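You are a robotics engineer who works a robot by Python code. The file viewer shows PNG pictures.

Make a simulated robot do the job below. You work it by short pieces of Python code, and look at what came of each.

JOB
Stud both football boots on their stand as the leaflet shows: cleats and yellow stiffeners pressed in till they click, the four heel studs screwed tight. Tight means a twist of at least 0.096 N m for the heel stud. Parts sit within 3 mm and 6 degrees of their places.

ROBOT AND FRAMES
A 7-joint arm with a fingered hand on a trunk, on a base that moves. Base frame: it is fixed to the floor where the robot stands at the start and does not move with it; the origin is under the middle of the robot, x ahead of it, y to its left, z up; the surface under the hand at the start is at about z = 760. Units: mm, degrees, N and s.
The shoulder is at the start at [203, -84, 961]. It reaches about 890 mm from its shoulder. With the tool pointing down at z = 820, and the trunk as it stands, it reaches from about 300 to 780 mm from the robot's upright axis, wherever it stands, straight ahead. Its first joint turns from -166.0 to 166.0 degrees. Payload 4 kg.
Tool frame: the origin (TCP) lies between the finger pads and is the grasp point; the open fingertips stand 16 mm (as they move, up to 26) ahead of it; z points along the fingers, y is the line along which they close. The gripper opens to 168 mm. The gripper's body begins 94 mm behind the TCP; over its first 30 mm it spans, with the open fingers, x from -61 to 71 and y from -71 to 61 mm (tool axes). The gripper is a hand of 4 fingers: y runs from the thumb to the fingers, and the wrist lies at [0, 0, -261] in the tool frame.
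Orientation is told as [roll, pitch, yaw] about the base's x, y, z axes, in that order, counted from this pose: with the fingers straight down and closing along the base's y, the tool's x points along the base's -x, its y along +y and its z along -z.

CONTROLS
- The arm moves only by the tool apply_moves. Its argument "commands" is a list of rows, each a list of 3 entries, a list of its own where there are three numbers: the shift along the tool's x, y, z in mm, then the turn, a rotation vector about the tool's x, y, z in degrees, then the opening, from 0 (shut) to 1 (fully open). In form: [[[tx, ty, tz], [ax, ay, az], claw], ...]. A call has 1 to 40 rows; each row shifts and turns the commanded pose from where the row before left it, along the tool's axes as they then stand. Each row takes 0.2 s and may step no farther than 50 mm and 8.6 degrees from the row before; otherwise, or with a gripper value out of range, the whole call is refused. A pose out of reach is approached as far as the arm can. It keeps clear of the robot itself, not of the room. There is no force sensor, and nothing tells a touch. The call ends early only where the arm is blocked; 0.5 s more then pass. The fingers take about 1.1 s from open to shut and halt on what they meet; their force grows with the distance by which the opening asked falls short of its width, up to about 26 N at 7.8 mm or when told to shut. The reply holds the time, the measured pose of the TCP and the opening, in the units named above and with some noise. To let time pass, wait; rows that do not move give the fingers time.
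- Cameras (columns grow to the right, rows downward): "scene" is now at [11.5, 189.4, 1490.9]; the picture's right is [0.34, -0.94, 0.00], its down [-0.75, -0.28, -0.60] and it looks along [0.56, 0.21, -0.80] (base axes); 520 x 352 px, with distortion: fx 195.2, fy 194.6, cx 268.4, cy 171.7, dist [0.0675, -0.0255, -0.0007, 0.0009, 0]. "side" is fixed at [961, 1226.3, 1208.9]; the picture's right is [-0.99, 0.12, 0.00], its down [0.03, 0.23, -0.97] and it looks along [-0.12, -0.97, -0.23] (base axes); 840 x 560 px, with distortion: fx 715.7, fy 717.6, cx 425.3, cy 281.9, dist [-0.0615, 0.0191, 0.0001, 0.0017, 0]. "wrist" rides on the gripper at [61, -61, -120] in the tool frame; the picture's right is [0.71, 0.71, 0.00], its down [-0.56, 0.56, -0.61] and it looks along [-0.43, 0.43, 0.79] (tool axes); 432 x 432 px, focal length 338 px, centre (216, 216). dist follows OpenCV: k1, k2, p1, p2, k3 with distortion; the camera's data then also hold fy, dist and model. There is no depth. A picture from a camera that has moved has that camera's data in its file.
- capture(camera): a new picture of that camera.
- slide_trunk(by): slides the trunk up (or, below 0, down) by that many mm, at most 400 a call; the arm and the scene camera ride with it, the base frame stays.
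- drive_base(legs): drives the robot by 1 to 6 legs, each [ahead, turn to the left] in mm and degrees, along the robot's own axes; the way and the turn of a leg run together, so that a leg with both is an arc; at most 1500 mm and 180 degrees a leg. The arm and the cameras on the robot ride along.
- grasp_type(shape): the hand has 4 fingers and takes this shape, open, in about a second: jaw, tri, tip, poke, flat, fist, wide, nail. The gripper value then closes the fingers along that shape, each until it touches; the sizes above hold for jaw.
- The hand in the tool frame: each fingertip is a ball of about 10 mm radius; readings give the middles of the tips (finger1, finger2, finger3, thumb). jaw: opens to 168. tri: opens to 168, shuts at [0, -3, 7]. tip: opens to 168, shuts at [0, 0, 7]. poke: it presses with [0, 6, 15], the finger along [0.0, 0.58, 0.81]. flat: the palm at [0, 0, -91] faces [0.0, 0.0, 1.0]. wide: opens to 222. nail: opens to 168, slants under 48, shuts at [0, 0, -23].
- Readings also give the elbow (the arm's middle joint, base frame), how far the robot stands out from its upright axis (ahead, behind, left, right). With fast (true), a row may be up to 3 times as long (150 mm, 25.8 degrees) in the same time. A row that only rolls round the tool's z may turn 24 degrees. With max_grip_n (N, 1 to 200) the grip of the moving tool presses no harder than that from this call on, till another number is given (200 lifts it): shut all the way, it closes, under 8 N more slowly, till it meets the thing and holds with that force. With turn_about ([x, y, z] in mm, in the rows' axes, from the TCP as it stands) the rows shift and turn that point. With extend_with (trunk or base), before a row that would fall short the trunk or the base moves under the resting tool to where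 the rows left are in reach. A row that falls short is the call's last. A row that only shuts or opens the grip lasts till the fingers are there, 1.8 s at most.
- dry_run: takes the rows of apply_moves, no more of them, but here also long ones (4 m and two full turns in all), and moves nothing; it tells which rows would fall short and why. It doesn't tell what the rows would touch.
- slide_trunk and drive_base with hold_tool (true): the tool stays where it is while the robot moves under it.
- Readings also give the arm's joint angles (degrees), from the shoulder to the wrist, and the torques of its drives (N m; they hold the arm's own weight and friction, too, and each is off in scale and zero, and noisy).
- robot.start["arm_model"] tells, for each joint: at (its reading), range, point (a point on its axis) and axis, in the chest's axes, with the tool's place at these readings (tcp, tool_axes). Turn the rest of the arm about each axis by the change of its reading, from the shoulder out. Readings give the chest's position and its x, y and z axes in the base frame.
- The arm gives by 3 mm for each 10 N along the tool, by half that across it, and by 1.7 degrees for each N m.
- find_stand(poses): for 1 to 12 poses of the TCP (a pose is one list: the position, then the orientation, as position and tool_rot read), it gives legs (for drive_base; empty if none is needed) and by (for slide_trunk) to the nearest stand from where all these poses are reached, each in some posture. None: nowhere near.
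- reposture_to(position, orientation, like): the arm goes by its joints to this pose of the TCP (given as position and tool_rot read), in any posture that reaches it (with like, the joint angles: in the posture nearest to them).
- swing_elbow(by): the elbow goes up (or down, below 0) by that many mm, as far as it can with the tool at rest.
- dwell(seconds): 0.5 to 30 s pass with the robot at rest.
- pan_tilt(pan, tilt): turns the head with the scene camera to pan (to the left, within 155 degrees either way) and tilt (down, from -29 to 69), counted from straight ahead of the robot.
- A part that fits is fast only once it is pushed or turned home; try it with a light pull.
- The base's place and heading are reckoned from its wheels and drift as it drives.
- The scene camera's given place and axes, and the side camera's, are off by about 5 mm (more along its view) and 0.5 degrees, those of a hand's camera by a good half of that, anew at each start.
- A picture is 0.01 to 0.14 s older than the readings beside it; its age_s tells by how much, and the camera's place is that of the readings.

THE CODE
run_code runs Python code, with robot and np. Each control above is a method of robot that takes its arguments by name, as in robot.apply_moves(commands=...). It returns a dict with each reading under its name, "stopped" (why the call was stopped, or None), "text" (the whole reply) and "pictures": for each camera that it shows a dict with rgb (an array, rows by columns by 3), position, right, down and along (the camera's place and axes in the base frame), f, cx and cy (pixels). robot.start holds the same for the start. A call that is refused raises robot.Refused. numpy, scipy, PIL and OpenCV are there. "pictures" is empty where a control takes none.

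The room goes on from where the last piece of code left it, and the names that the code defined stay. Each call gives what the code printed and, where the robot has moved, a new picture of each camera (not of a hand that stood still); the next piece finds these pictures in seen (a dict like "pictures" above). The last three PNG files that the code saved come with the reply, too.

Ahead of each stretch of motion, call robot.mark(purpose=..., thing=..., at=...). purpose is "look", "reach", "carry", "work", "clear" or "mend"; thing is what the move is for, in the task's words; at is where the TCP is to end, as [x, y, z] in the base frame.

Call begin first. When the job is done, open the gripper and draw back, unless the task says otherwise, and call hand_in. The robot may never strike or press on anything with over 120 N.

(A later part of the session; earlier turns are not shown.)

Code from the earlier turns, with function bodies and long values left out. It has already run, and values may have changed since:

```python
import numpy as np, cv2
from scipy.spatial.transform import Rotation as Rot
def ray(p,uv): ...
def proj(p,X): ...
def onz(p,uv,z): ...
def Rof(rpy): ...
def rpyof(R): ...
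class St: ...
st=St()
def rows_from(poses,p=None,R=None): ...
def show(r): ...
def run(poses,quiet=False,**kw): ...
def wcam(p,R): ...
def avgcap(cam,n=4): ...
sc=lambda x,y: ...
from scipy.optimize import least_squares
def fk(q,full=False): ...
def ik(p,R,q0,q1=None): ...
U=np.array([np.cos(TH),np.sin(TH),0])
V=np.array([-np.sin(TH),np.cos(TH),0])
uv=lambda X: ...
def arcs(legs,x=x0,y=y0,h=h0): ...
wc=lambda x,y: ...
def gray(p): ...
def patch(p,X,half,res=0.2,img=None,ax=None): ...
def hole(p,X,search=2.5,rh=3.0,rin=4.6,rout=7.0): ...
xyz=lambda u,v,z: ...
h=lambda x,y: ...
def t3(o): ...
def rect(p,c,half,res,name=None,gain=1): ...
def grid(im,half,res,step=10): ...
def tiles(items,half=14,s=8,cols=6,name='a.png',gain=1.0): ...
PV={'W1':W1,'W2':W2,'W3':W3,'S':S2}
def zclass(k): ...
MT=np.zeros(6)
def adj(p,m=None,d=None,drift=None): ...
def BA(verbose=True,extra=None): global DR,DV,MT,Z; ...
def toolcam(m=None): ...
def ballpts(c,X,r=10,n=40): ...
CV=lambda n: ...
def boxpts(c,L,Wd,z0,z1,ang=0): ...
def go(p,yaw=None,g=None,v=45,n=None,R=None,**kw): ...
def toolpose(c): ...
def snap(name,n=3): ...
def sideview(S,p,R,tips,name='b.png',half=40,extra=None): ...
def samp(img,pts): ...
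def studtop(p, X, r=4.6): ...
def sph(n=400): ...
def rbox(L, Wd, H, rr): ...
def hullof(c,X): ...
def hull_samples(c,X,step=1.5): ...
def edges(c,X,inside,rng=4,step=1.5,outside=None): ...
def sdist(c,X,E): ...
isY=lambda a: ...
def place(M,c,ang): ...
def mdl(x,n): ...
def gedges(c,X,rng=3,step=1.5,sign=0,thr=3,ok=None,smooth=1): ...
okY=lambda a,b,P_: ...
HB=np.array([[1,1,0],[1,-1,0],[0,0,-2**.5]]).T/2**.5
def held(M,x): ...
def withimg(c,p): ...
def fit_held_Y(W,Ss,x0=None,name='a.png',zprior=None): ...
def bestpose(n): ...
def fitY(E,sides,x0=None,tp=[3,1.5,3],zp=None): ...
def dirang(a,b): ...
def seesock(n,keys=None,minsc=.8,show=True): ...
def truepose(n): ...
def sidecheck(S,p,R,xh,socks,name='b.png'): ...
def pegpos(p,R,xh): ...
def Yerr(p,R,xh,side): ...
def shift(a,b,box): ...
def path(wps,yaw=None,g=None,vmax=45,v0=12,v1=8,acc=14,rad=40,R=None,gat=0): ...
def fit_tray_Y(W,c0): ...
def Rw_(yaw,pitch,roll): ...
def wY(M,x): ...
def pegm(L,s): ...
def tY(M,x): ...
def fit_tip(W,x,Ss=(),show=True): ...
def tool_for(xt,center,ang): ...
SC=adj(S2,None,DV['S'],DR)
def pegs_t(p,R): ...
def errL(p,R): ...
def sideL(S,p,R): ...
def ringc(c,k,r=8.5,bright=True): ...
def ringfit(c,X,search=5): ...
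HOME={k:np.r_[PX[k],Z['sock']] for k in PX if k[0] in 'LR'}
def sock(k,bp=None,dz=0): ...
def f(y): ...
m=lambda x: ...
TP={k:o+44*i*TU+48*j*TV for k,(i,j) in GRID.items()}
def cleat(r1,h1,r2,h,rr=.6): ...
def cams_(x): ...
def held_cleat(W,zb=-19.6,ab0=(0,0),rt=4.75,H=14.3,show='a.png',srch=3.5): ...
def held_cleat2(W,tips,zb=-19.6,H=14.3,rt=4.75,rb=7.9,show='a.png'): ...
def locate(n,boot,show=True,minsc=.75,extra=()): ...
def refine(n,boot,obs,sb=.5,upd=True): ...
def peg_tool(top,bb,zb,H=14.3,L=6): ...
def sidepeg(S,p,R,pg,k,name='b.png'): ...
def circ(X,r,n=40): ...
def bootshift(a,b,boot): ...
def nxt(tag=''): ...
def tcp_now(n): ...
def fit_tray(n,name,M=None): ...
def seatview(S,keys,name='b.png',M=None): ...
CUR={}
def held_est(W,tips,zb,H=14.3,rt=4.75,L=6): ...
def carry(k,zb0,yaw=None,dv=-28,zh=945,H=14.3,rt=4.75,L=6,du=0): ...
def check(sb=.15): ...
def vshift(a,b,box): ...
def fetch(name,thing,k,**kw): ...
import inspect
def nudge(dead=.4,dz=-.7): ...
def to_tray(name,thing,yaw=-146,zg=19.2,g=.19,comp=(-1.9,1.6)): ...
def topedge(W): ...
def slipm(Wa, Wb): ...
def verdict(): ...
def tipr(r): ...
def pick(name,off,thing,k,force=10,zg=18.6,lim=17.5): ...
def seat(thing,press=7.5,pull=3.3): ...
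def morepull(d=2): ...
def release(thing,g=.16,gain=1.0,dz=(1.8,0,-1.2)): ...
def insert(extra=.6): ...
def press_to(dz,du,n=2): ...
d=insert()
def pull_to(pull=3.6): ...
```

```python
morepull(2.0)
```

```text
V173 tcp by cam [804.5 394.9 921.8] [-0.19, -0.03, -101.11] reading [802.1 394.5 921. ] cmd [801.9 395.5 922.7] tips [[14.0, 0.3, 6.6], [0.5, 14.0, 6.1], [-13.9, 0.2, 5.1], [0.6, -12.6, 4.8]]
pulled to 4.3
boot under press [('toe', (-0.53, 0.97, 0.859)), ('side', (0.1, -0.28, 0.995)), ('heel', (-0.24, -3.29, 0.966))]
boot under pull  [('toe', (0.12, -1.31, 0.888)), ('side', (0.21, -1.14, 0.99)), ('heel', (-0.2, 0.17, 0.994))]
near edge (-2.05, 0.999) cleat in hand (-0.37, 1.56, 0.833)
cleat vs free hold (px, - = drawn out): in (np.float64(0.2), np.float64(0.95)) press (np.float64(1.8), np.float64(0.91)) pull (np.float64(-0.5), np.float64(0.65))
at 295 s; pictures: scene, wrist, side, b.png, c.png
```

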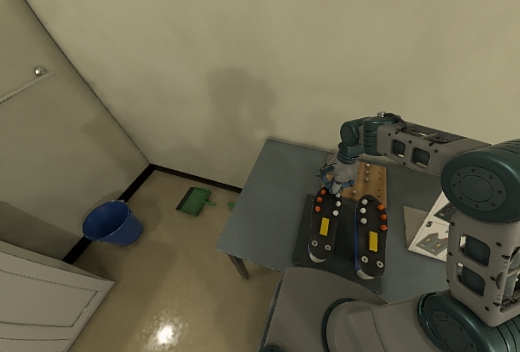

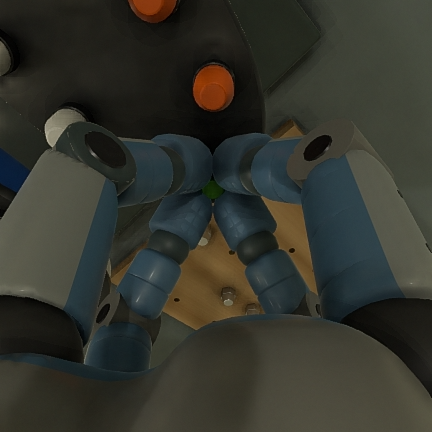

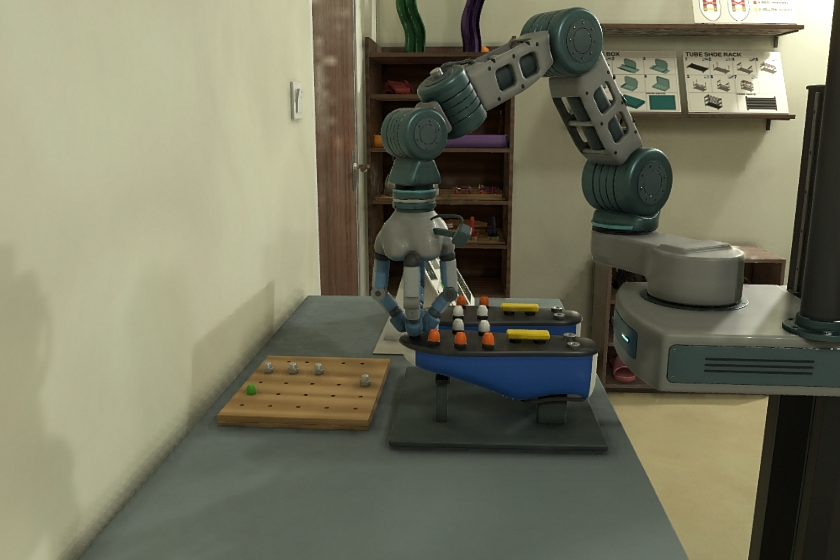

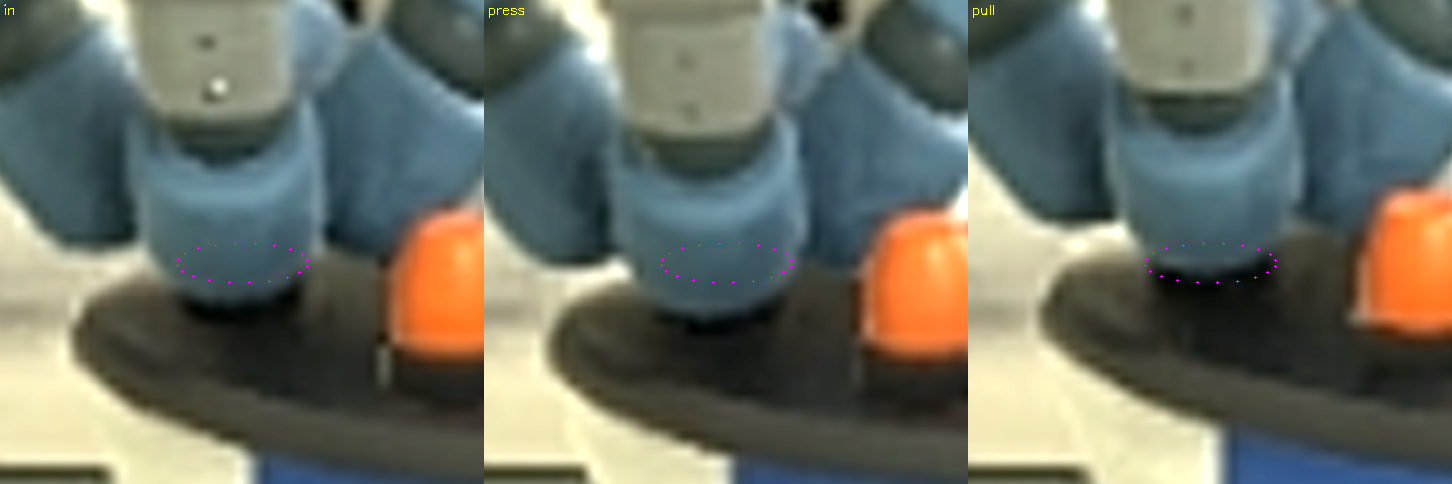

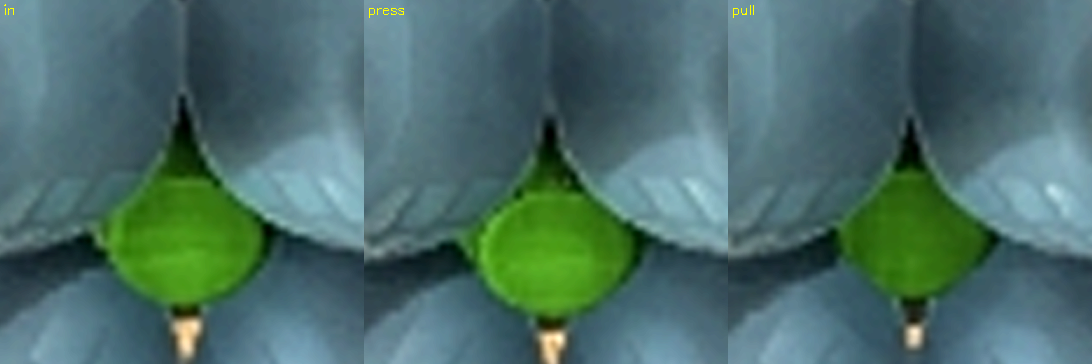

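```python
def retime_rot(ps,R1,a=0.05,b=.7):
    P=np.array([st.p]+[p for p,_,_ in ps]);s=np.cumsum(np.linalg.norm(np.diff(P,axis=0),axis=1));t=np.clip((s/s[-1]-a)/(b-a),0,1)
    rv=Rot.from_matrix(st.R.T@R1).as_rotvec();assert np.degrees(np.linalg.norm(rv))*np.diff(np.r_[0,t]).max()<8.5,np.degrees(np.linalg.norm(rv))*np.diff(np.r_[0,t]).max()
    return [(p,st.R@Rot.from_rotvec(rv*x).as_matrix(),g) for (p,_,g),x in zip(ps,t)]
def to_tray(name,thing,yaw=-146,zg=19.0,g=.19,comp=(-1.8,.4),vmax=45):
    T=TP[name]+comp[0]*U+comp[1]*V;p0=st.p.copy();pu=uv(p0);tu=uv(T)
    robot.mark(purpose='reach',thing=thing,at=(TP[name]+[0,0,zg]).tolist())
    wps=[p0+[0,0,34],xyz(min(895,tu[0]),pu[1]+(tu[1]-pu[1])*np.clip((895-pu[0])/(tu[0]-pu[0]),0,1),952),T+[0,0,95 if tu[0]>960 else 120],T+[0,0,zg]]
    if tu[0]<900: wps=[wps[0],np.r_[T[:2],952],T+[0,0,zg]]
    ps=retime_rot(path(wps,v0=8,v1=3,acc=9,rad=45,g=g,gat=3,vmax=vmax),Rof([0,0,yaw]))
    d=robot.dry_run(commands=rows_from(ps))['text']
    if not d.startswith('every'): print(d);return None
    r=run(ps);n=nxt();W=snap(n)
    p,R=tcp_now(n);print('part - tcp',uv(TP[name]-p));return n
release('green cleat',g=.15,dz=(1.8,0,-.6)); zb=fetch('G1','green cleat','Rg',comp=(-1.9,.6),zg=19.2)
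```

```text
socket off home [-1.2 -0.6]
t 301.0 pos [1111.0, 134.1, 796.5] rot [0.0, -0.2, -146.1] gap 30.4 stop None | cmd [1109.9  134.9  795.9] [   0.    0. -146.]
  q [19.6, -31.9, 75.0, 37.3, 0.5, 67.9, 55.0] tq [0.52, -0.23, -18.96, -6.39, 0.05, -0.08, 0.07] chest z 1098.4
V174 tcp by cam [1069.5  329.2  795.9] [0.02, -0.26, -146.06] reading [1069.7  328.7  796.5] cmd [1068.5  329.4  795.9] tips [[25.4, -0.4, 7.3], [0.1, 25.2, 6.8], [-25.3, 0.1, 6.9], [0.1, -25.5, 6.9]]
part - tcp [  0.8  -0.2 -19.5]
seen part - tcp [  0.7  -1.4 -19.5] 118
L [('toe', (-0.24, -0.22, 0.943)), ('side', (-0.12, -0.22, 0.992)), ('heel', (0.19, -0.02, 0.993))]
R [('toe', (-0.37, -0.19, 0.953)), ('stiff', (0.1, 0.01, 0.994)), ('heel', (-0.5, 0.01, 0.892))]
V175 tcp by cam [1070.7  328.9  797.6] [-0.02, -0.24, -145.92] reading [1069.1  329.6  796.9] cmd [1068.9  328.6  795.2] tips [[25.4, -0.4, 7.3], [0.1, 25.2, 6.8], [-25.3, 0.1, 6.9], [0.1, -25.9, 6.8]]
seen part - tcp [  0.4  -1.4 -20.6] 117
V176 tcp by cam [1071.   328.4  797.9] [0.02, -0.23, -145.95] reading [1069.4  329.2  797.1] cmd [1068.9  328.6  795.2] tips [[14.9, 0.1, 7.0], [0.3, 14.8, 7.2], [-14.7, 0.5, 7.0], [0.0, -14.2, 7.7]]
V177 tcp by cam [1071.   328.3  797.7] [-0.06, -0.18, -145.9] reading [1070.   327.4  797.9] cmd [1068.9  328.6  799.2] tips [[14.6, 0.0, 6.2], [0.3, 14.8, 7.2], [-14.7, 0.5, 7.0], [0.0, -14.2, 7.7]]
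zb -20.69 slip px (-0.03, 2.16, 0.823) (np.float64(0.1), np.float64(0.96))
at 303 s; pictures: scene, wrist, side, b.png, a.png, c.png
```

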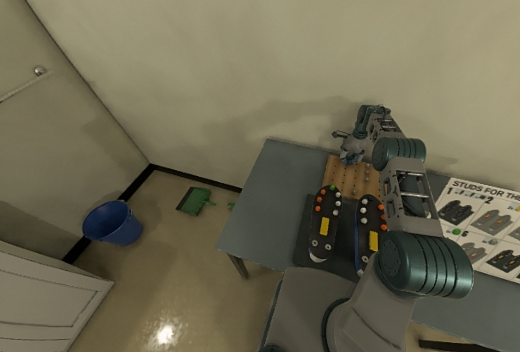

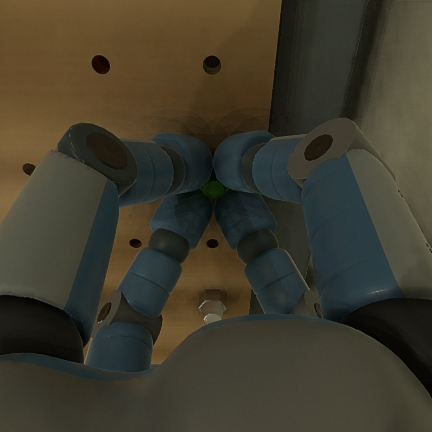

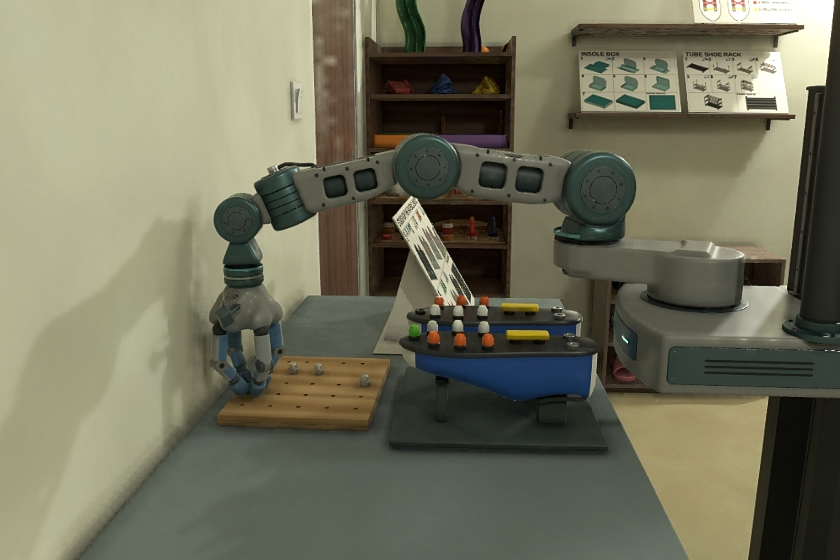

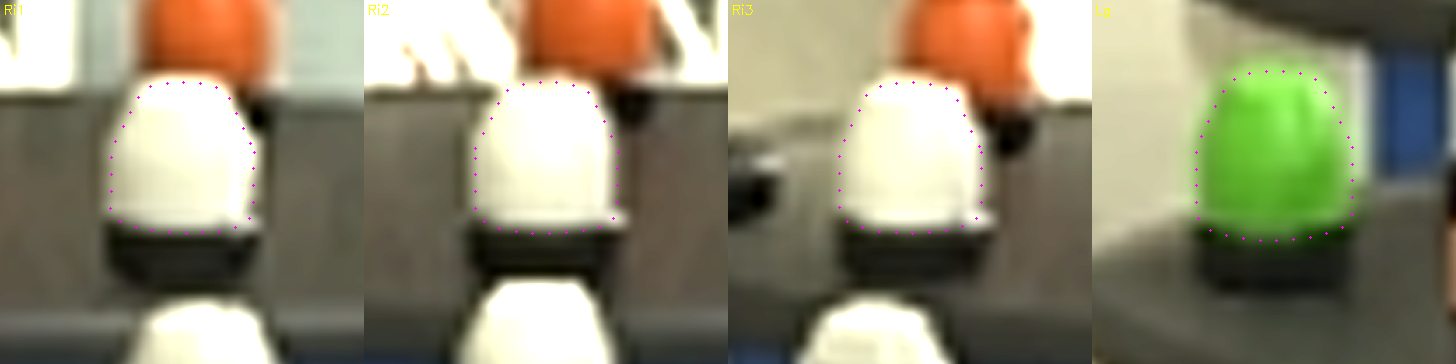

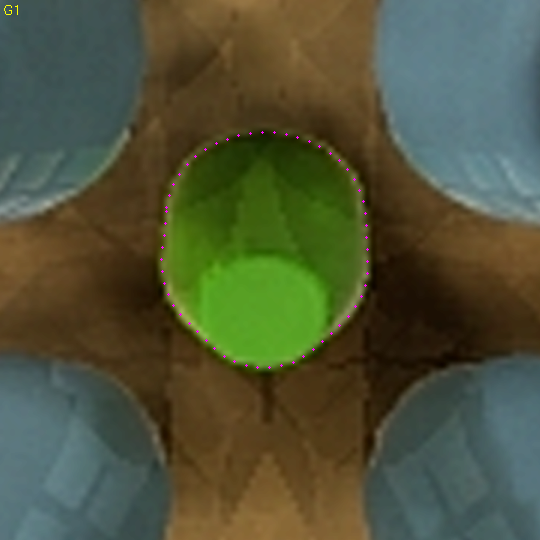

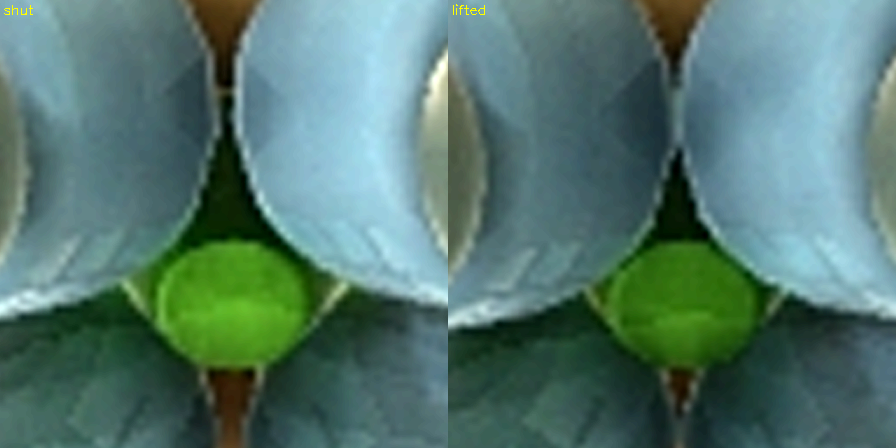

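```python
zb=-20.2
e=carry('Rg',zb,yaw=-101,zh=946)
print(e)
```

```text
t 306.2 pos [856.0, 86.6, 947.0] rot [-0.3, 0.1, -101.0] gap 8.6 stop None | cmd [853.5  87.2 946. ] [   0.    0. -101.]
  q [71.7, -87.4, 25.5, 94.3, -0.2, 60.5, 14.1] tq [-0.14, 0.63, -12.51, -6.78, -0.12, 0.13, 0.08] chest z 1097.4
V178 tcp by cam [828.8 236.9 946.3] [-0.24, 0.13, -101.06] reading [827.1 236.8 947. ] cmd [824.5 237.  946. ] tips [[14.6, 0.0, 6.2], [0.3, 14.8, 7.2], [-13.3, -0.3, 7.4], [0.3, -13.7, 7.2]]
   Rg 0.91 [205.2  88. ] off [0.16, -0.17]
 true tcp [828.3 237.  946.7] boot [-0.07, -0.0, 0.0, 0.0, 0.0, -0.01]
fingers [0.85, 0.07] top 2.15 -1.08 base b -0.28
peg err [ 25.3 -19.7  22.2]
t 307.6 pos [836.7, 108.0, 927.0] rot [-0.4, 0.0, -101.1] gap 8.6 stop None | cmd [834.1 110.4 927.6] [   0.    0. -101.]
  q [72.9, -91.9, 24.6, 100.1, -0.2, 55.6, 17.5] tq [0.58, 0.41, -12.78, -5.98, -0.09, 0.0, -0.01] chest z 1097.4
V179 tcp by cam [804.9 255.1 927.3] [-0.42, 0.03, -101.13] reading [804.4 254.5 927. ] cmd [801.4 256.4 927.6] tips [[14.6, 0.0, 6.2], [0.3, 14.8, 7.2], [-13.3, -0.3, 7.4], [0.3, -13.7, 7.2]]
 true tcp [804.6 254.7 927.2] boot [-0.07, -0.0, 0.0, 0.0, 0.0, -0.01]
peg err [ 1.6 -2.   2.7]
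[ 1.2 -2.2  2.7]
at 308 s; pictures: scene, wrist, side, a.png, b.png
```

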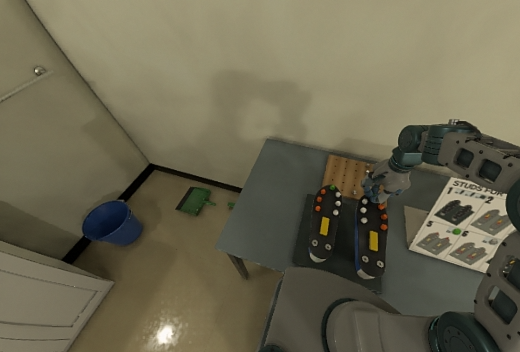

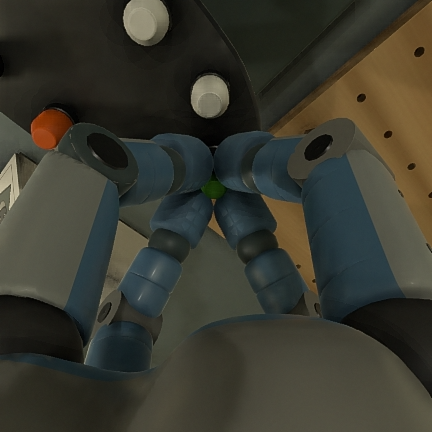

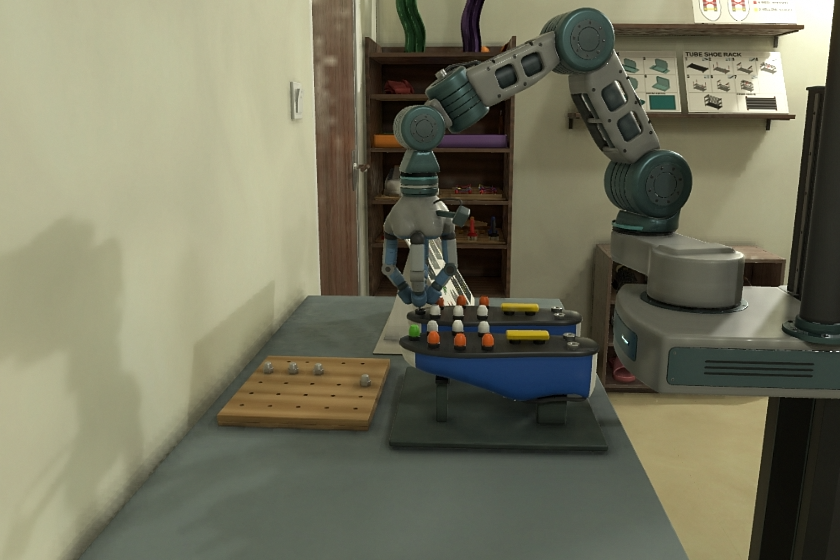

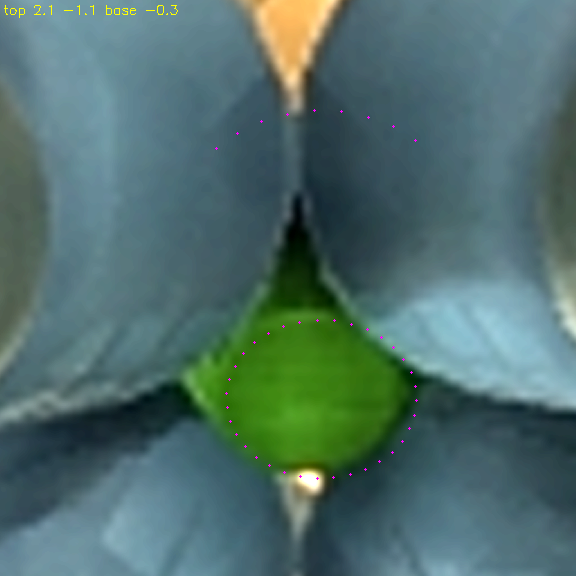

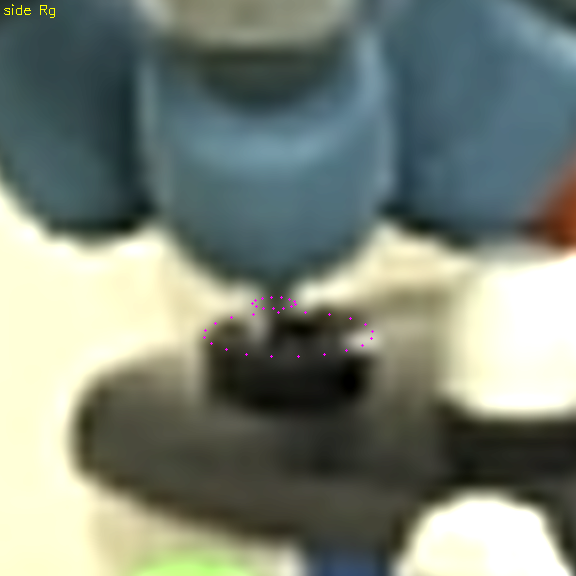

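```python
CUR['pg']=HB@np.array([.95,-.8,CUR['zb']-6])
CUR['e']=.7*U-2.2*V+[0,0,2.7]
d=insert()
if d>2.6:
    robot.mark(purpose='work',thing='green cleat',at=(np.r_[CUR['p1'][:2],CUR['zs']-5.5]-2.2*U).tolist())
    press_to(5.5,-2.2,n=4)
```

```text
V180 tcp by cam [802.7 257.  919.2] [-0.27, 0.12, -101.22] reading [802.4 257.5 919.6] cmd [800.8 258.3 919.1] tips [[14.6, 0.0, 6.2], [0.3, 14.8, 7.2], [-13.3, -0.3, 7.4], [0.3, -13.7, 7.2]]
peg in by 5.1 [('toe', (-0.31, 1.23, 0.879)), ('stiff', (0.15, 0.09, 0.997)), ('heel', (-0.04, -0.16, 0.993))]
t 310.0 pos [834.5, 112.0, 917.6] rot [0.0, 0.1, -101.1] gap 8.9 stop None | cmd [831.7 112.8 913. ] [   0.    0. -101.]
  q [73.1, -92.5, 25.2, 101.4, -0.1, 53.4, 17.9] tq [-0.12, -0.75, -8.16, -2.46, -0.46, 0.55, 0.07] chest z 1097.5
V181 tcp by cam [801.9 256.6 916.1] [-0.11, 0.15, -101.2] reading [801.5 258.  917.6] cmd [798.6 258.3 913. ] tips [[14.6, 0.0, 6.2], [0.3, 14.8, 7.2], [-12.4, -0.5, 6.1], [0.3, -13.7, 7.2]]
tcp -1.6 load mm 3.9 [('toe', (-0.26, 1.36, 0.82)), ('stiff', (0.32, 0.09, 0.997)), ('heel', (0.18, -0.07, 0.985))] cleat (np.float64(1.0), np.float64(0.98))
at 310 s; pictures: scene, wrist, side
```

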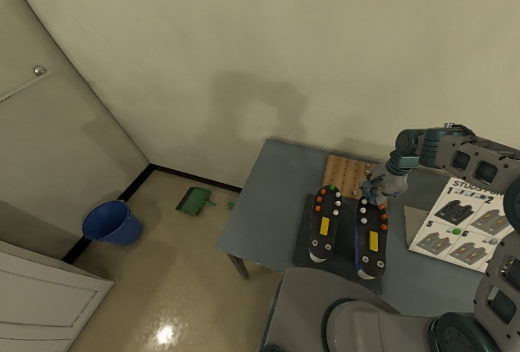

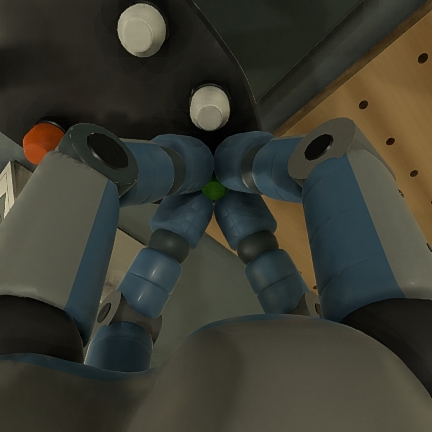

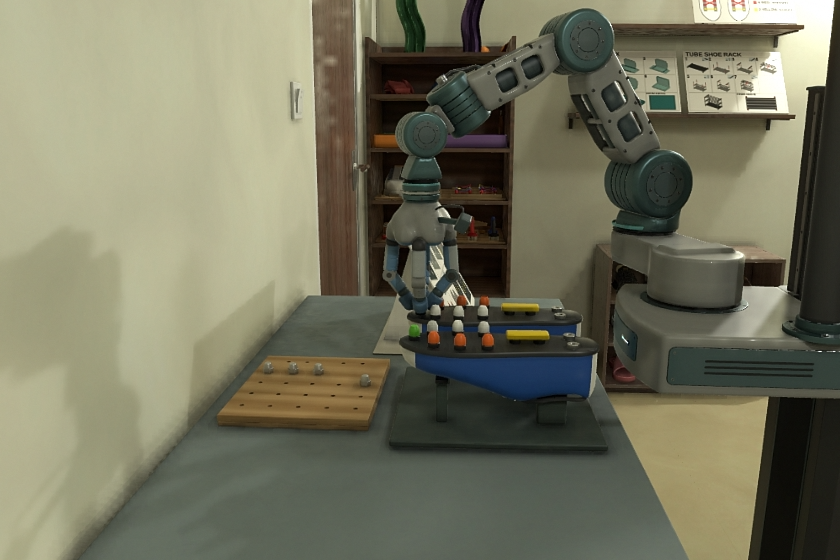

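```python
press_to(6.8,-2.4,n=1);pull_to(3.8)
```

```text
t 310.5 pos [835.0, 111.8, 917.2] rot [0.0, 0.1, -101.1] gap 9.4 stop None | cmd [831.5 112.8 911.7] [   0.    0. -101.]
  q [73.0, -92.4, 25.3, 101.3, -0.1, 53.3, 17.8] tq [-0.38, 0.01, -7.54, -2.84, -0.42, 0.55, 0.04] chest z 1097.5
V182 tcp by cam [802.4 256.5 915.7] [-0.08, 0.15, -101.18] reading [802.  257.9 917.2] cmd [798.4 258.3 911.7] tips [[14.6, 0.0, 6.2], [0.3, 15.5, 6.3], [-12.4, -0.5, 6.1], [0.3, -13.7, 7.2]]
tcp -2.0 load mm 4.8 [('toe', (-0.4, 1.52, 0.82)), ('stiff', (0.67, -0.43, 0.983)), ('heel', (0.07, -1.21, 0.936))] cleat (np.float64(1.2), np.float64(0.98))
t 311.6 pos [835.7, 110.7, 921.8] rot [-0.2, 0.0, -101.1] gap 9.4 stop None | cmd [833.8 112.4 922.3] [   0.    0. -101.]
  q [72.6, -91.9, 24.8, 100.9, -0.2, 54.6, 17.8] tq [0.24, 0.22, -12.96, -6.46, 0.02, -0.02, 0.04] chest z 1097.4
V183 tcp by cam [803.5 257.1 922.9] [-0.31, -0.0, -101.1] reading [802.9 256.9 921.8] cmd [800.8 258.3 922.3] tips [[14.6, 0.0, 6.2], [0.5, 14.9, 7.8], [-12.4, -0.5, 6.1], [0.3, -13.7, 7.2]]
pulled to 3.9
boot under press [('toe', (-0.4, 1.52, 0.82)), ('stiff', (0.67, -0.43, 0.983)), ('heel', (0.07, -1.21, 0.936))]
boot under pull  [('toe', (-0.51, -0.98, 0.845)), ('stiff', (0.33, -0.4, 0.984)), ('heel', (-0.07, -0.25, 0.983))]
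near edge (-1.55, 0.993) cleat in hand (0.13, -0.18, 0.962)
cleat vs free hold (px, - = drawn out): in (np.float64(-0.1), np.float64(0.99)) press (np.float64(1.2), np.float64(0.98)) pull (np.float64(-0.6), np.float64(0.93))
at 312 s; pictures: scene, wrist, side, b.png, c.png
```

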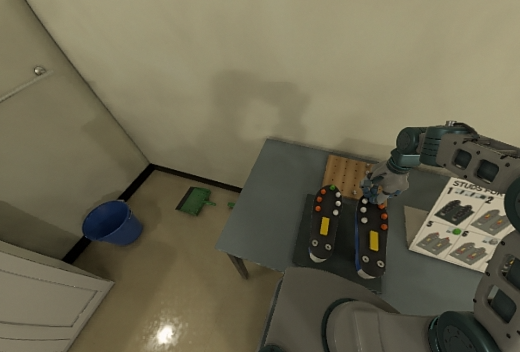

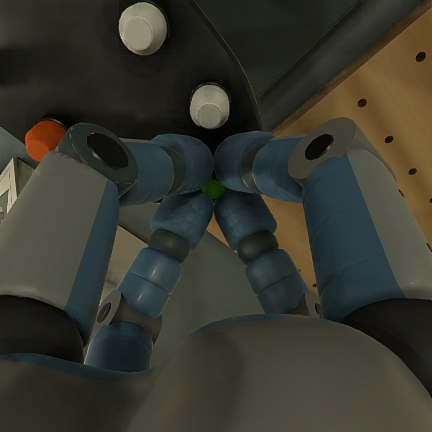

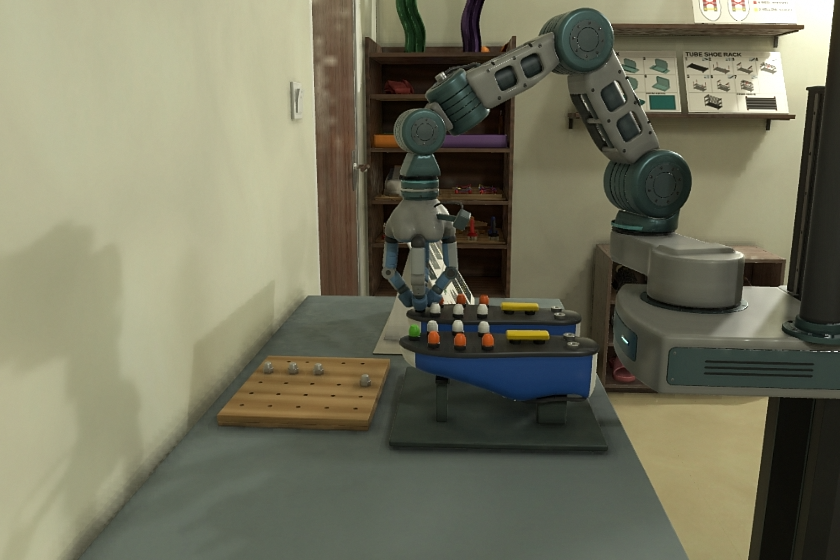

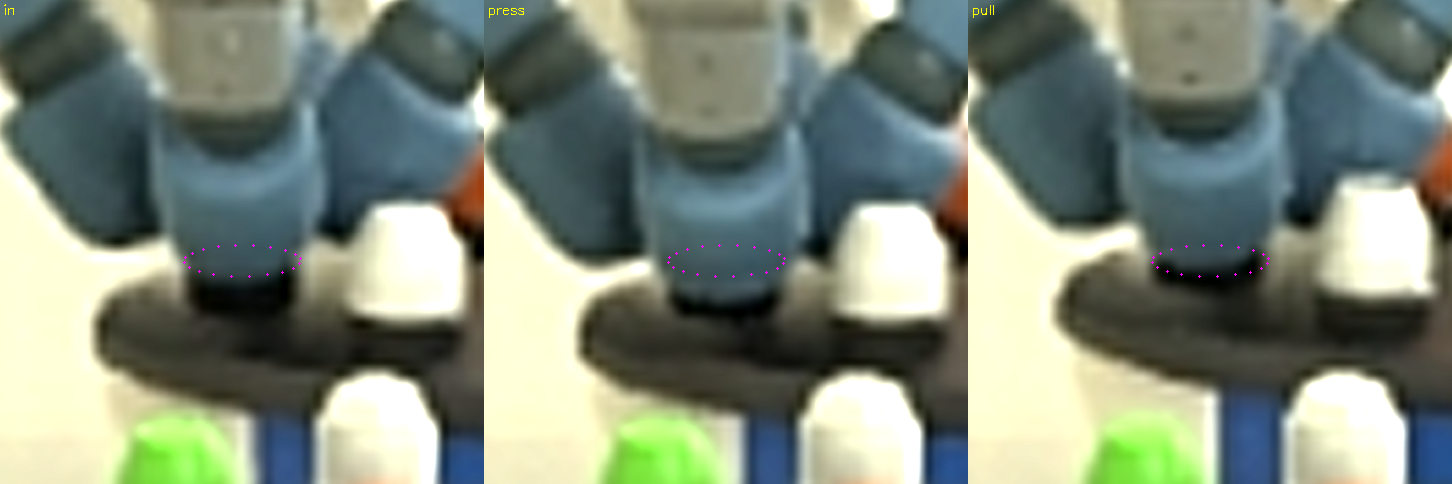

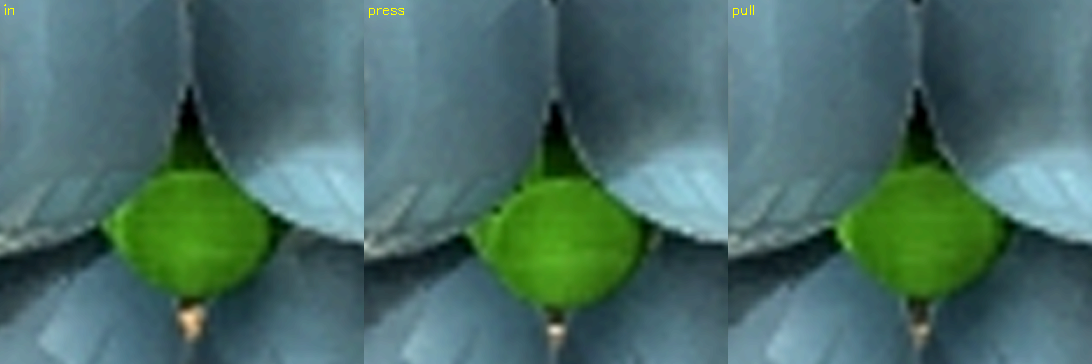

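```python
def camof(n):
    p,R=tcp_now(n);a,_=toolpose(PV[n]);return adj(PV[n],MT,np.r_[p-a,0,0,0])
items=[]
for h,n in (('H1','V107'),('H4','V89'),('H3','V99'),('H2','V147'),('H1','V160'),('H1','V154')):
    c=camof(n);q=proj(c,TP[h]+[0,0,8])[0];items.append((c,q,h+' '+n,[]))
tiles(items,half=24,s=10,cols=3,gain=2,name='a.png')
S=avgcap('side',16)
tiles([(S,proj(SC,TP[h]+[0,0,8])[0],h,[]) for h in ('H1','H4','H3','H2')],half=12,s=15,cols=4,gain=1.5,name='b.png')
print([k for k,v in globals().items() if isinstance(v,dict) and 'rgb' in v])
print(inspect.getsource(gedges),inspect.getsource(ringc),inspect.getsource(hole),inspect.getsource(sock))
```

```text
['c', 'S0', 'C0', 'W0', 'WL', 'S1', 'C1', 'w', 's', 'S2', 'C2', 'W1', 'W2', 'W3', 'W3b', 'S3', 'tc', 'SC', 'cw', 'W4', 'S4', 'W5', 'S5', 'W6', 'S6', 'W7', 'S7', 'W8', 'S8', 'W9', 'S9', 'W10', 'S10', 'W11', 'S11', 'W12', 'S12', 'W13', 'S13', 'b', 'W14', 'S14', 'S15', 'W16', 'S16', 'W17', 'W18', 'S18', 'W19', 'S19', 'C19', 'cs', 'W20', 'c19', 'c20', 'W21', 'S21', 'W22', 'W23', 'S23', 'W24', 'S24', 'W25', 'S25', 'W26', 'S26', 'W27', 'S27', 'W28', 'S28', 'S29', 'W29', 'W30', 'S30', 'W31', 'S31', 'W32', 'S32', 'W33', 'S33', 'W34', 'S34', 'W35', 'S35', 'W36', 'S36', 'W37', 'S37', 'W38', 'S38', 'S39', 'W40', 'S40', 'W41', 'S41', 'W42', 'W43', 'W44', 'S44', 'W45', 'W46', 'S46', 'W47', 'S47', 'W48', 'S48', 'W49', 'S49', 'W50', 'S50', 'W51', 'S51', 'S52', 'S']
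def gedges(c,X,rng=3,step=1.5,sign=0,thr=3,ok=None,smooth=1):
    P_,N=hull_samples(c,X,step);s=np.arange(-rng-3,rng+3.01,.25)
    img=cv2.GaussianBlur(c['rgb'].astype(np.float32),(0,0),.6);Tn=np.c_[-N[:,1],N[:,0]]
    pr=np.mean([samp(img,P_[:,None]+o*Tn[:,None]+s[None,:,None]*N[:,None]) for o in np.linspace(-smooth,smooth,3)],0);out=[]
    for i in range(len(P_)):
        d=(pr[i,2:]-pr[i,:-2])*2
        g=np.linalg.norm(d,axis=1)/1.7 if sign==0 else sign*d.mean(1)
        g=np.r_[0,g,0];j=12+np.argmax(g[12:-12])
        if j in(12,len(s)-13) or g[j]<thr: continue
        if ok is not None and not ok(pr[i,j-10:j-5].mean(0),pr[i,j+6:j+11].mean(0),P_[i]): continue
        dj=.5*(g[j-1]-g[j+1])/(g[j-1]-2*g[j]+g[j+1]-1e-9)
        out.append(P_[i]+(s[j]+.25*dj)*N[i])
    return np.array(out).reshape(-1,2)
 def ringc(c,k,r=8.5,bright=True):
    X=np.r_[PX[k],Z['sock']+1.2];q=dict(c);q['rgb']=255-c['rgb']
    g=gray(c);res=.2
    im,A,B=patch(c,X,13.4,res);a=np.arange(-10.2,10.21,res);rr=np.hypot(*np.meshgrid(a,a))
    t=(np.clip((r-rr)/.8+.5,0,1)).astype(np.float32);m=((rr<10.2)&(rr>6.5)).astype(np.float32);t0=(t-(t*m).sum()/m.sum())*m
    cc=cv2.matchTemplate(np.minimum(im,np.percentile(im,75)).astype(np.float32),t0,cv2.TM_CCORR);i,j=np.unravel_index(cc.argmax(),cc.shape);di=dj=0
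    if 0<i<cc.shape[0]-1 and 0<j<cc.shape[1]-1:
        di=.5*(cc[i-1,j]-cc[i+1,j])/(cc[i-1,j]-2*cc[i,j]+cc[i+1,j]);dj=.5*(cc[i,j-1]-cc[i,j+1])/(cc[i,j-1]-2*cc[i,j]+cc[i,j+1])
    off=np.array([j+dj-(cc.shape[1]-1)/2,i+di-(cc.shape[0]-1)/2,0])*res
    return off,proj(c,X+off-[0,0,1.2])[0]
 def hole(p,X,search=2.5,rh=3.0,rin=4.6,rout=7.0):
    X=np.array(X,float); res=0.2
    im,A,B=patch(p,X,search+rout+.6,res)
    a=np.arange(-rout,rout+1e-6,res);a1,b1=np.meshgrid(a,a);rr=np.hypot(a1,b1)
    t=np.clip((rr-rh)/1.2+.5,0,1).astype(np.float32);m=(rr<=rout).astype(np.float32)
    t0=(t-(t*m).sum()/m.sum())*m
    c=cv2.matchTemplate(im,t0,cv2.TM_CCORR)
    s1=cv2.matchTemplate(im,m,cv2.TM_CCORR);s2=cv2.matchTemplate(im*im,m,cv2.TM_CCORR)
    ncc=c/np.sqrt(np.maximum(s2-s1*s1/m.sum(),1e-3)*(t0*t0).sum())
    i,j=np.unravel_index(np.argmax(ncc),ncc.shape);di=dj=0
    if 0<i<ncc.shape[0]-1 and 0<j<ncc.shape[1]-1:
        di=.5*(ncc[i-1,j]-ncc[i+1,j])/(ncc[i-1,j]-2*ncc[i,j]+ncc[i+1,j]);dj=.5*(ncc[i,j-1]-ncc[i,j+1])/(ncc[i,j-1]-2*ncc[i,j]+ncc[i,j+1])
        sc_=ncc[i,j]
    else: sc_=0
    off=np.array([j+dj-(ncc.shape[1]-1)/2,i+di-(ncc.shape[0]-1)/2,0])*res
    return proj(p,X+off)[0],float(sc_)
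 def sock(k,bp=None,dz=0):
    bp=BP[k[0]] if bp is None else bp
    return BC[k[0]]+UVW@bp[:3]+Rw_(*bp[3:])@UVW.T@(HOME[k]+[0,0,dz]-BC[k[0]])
at 312 s; pictures: a.png, b.png
```

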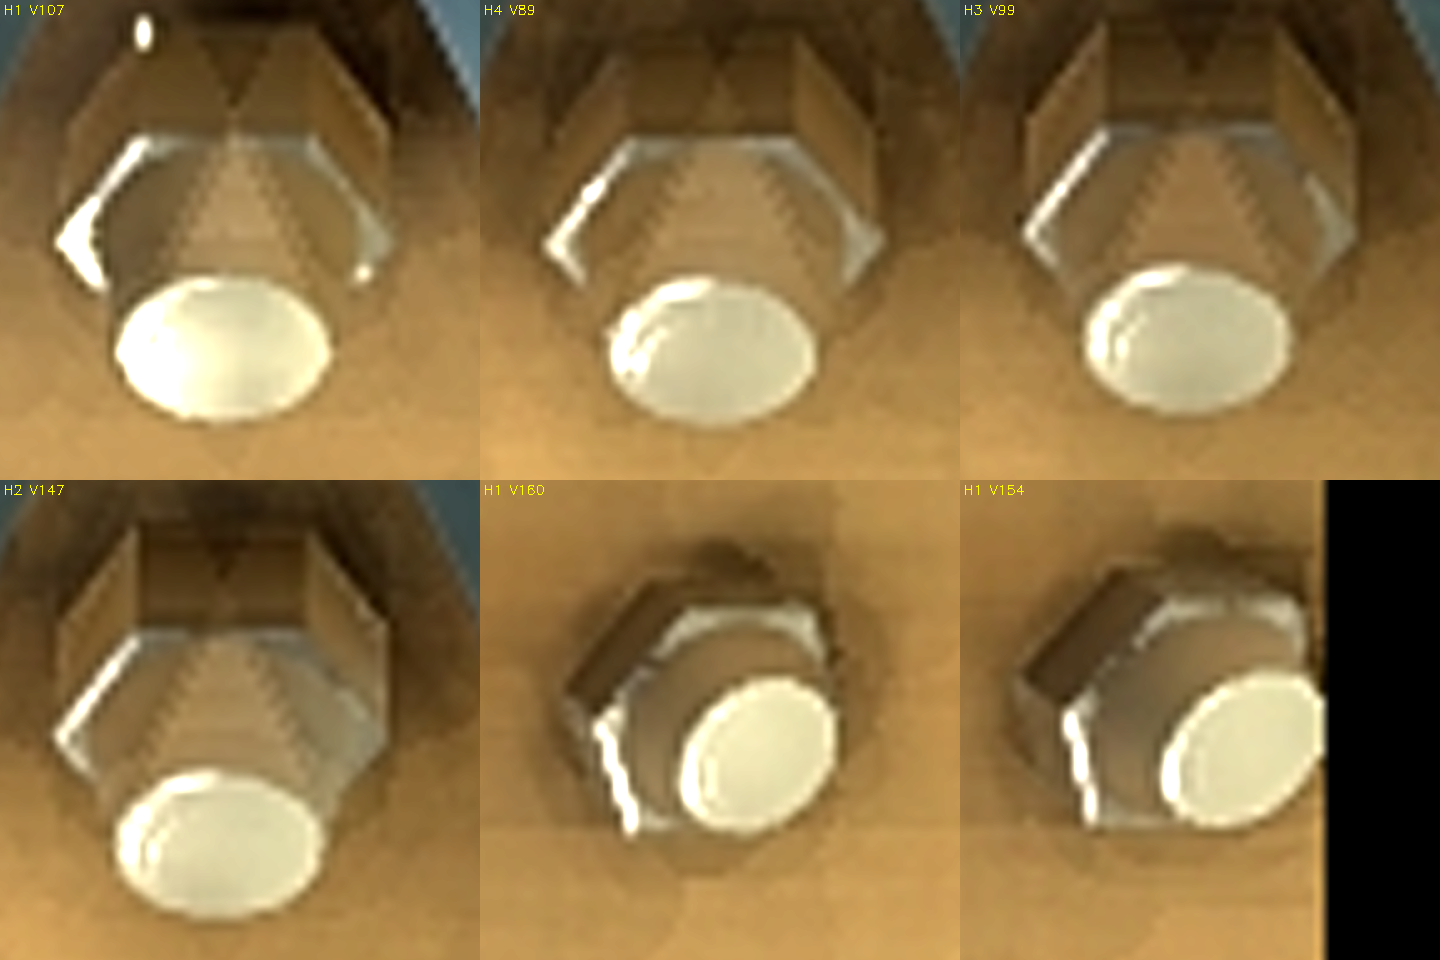

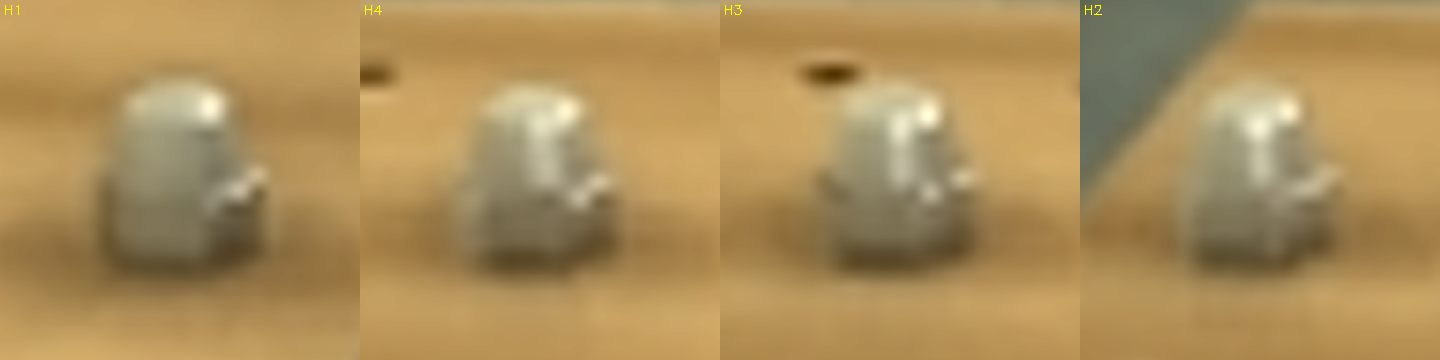

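```python
c=camof('V147');q=proj(c,TP['H2']+[0,0,8])[0]
o=np.round(q).astype(int)-24
def tp(x,y): return o+(np.array([x,y])+.5)/10-.5
obs=[tp(55,258),tp(388,258),tp(138,155),tp(308,155),tp(138,47),tp(305,45),tp(220,365)]
def f(x):
    C=TP['H2']+x[0]*U+x[1]*V;rc,h1,H=x[2:5]
    pt=lambda a,z:C+rc*(np.cos(np.radians(a+x[5]))*U+np.sin(np.radians(a+x[5]))*V)+[0,0,z]
    P=[pt(180,h1),pt(0,h1),pt(120,h1),pt(60,h1),pt(120,0),pt(60,0),C+[0,0,H]]
    return (proj(c,P)-obs).ravel()
s_=least_squares(f,[0,0,9,7,17,0]);print(s_.x.round(2),s_.fun.round(2))
C=TP['H2']+s_.x[0]*U+s_.x[1]*V
print('top r',np.linalg.norm(onz(c,tp(117,365),C[2]+s_.x[4])-onz(c,tp(323,365),C[2]+s_.x[4]))/2)
print({k:uv(HOME[k]).round(1).tolist() for k in HOME if 'h' in k})
print(st.last['text'])
```

```text
[-1.1 -0.8  9.1  8.6 16.4 -1. ] [ 0.1  0.1  0.   0.1 -0.2 -0.1 -0.2 -0.1  0.2 -0.1  0.   0.1  0.   0. ]
top r 5.4357034190896165
{'Lhi': [582.4, 381.9, 897.0], 'Lho': [582.5, 422.0, 897.0], 'Rhi': [581.9, 272.6, 897.0], 'Rho': [581.4, 231.6, 897.0]}
time_s: 311.6
position: [835.7, 110.7, 921.8]
tool_rot: [-0.2, 0.0, -101.1]
finger_gap: 9.4
shape: jaw
fingertips: [[14.6, 0.0, 6.2], [0.5, 14.9, 7.8], [-12.4, -0.5, 6.1], [0.3, -13.7, 7.2]]
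joint angles: [72.6, -91.9, 24.8, 100.9, -0.2, 54.6, 17.8]
joint torques: [0.24, 0.22, -12.96, -6.46, 0.02, -0.02, 0.04]
elbow: [583.2, 82.2, 1321.0]
joints allow a turn about the tool's z of: [150.0, -190.0]
trunk travel left (down, up): [-584.0, 6.0]
robot x, y, heading: [373.9, 241.3, -12.9]
stands out: [548.0, 256.0, 267.0, 267.0]
chest position: [371.1, 244.5, 1097.4]
chest axes: [[0.975, -0.2221, -0.0001], [0.2221, 0.975, 0.0], [0.0001, 0.0, 1.0]]
head pan, tilt: [20.2, 53.0]
at 312 s; pictures: none, as the robot has not moved
```

```python
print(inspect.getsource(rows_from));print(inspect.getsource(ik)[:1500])
def yawR(y): return Rof([0,0,y])
for k in ('Rho','Rhi','Lhi','Lho'):
    X=HOME[k]+[0,0,22]
    ps=[(st.p+[0,0,35],st.R,0),((st.p+X)/2+[0,0,35],yawR(-35),0),(X+[0,0,35],yawR(34),0),(X,yawR(34),0)]+[(X,yawR(y),0) for y in (-56,-146,-191,-236)]
    d=robot.dry_run(commands=rows_from(ps));print(k,d['text'],[x for x in d if x not in('text',)])
for px,z in (((615,305),950),((612,330),900),((640,288),960)):
    o_,v_=ray(SC,np.array(px,float));t=(304-uv(o_)[1])/uv(v_)[1];print(px,uv(o_+t*v_))
for nm,px,v0 in (('L end',(549.5,333),402),('L top',(528,330.3),392),('L front',(506,333),402),('R end',(538,306),252),('R top',(520,303.3),242)):
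    o_,v_=ray(SC,np.array(px,float));t=(v0-uv(o_)[1])/(v_@V);print(nm,uv(o_+t*v_))
```

```text
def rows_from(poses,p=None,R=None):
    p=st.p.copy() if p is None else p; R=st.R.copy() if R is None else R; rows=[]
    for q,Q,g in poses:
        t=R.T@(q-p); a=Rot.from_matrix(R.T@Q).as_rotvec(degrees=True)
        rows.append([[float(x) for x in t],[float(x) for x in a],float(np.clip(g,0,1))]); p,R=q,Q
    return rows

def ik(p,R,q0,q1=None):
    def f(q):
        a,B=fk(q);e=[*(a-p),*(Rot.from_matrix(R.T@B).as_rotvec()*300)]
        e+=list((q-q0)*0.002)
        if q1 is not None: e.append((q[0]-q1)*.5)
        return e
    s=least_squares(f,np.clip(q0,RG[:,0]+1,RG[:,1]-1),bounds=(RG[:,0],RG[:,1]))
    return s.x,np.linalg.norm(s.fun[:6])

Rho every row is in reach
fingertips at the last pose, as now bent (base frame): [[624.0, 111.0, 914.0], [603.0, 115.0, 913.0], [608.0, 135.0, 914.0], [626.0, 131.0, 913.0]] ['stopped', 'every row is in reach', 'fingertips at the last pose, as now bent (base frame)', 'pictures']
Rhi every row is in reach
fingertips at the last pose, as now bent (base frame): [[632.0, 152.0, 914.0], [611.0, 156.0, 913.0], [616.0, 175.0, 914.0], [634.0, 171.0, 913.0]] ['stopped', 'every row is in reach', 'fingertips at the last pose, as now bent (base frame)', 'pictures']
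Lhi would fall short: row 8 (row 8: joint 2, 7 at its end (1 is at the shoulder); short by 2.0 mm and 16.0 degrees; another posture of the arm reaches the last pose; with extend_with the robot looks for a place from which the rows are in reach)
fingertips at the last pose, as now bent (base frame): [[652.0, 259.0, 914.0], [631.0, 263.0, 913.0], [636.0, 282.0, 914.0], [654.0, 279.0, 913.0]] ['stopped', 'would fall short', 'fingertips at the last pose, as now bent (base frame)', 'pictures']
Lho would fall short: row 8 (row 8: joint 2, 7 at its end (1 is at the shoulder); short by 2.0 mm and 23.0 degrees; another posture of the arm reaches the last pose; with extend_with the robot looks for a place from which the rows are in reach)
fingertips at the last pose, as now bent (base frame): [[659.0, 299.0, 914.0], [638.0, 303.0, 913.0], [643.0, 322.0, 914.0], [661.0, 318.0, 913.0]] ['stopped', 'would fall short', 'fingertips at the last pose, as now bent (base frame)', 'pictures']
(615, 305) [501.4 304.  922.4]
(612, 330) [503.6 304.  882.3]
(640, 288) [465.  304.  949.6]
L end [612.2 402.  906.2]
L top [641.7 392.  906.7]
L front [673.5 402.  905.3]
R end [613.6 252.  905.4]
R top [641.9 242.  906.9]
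at 312 s; pictures: scene, wrist, side
```

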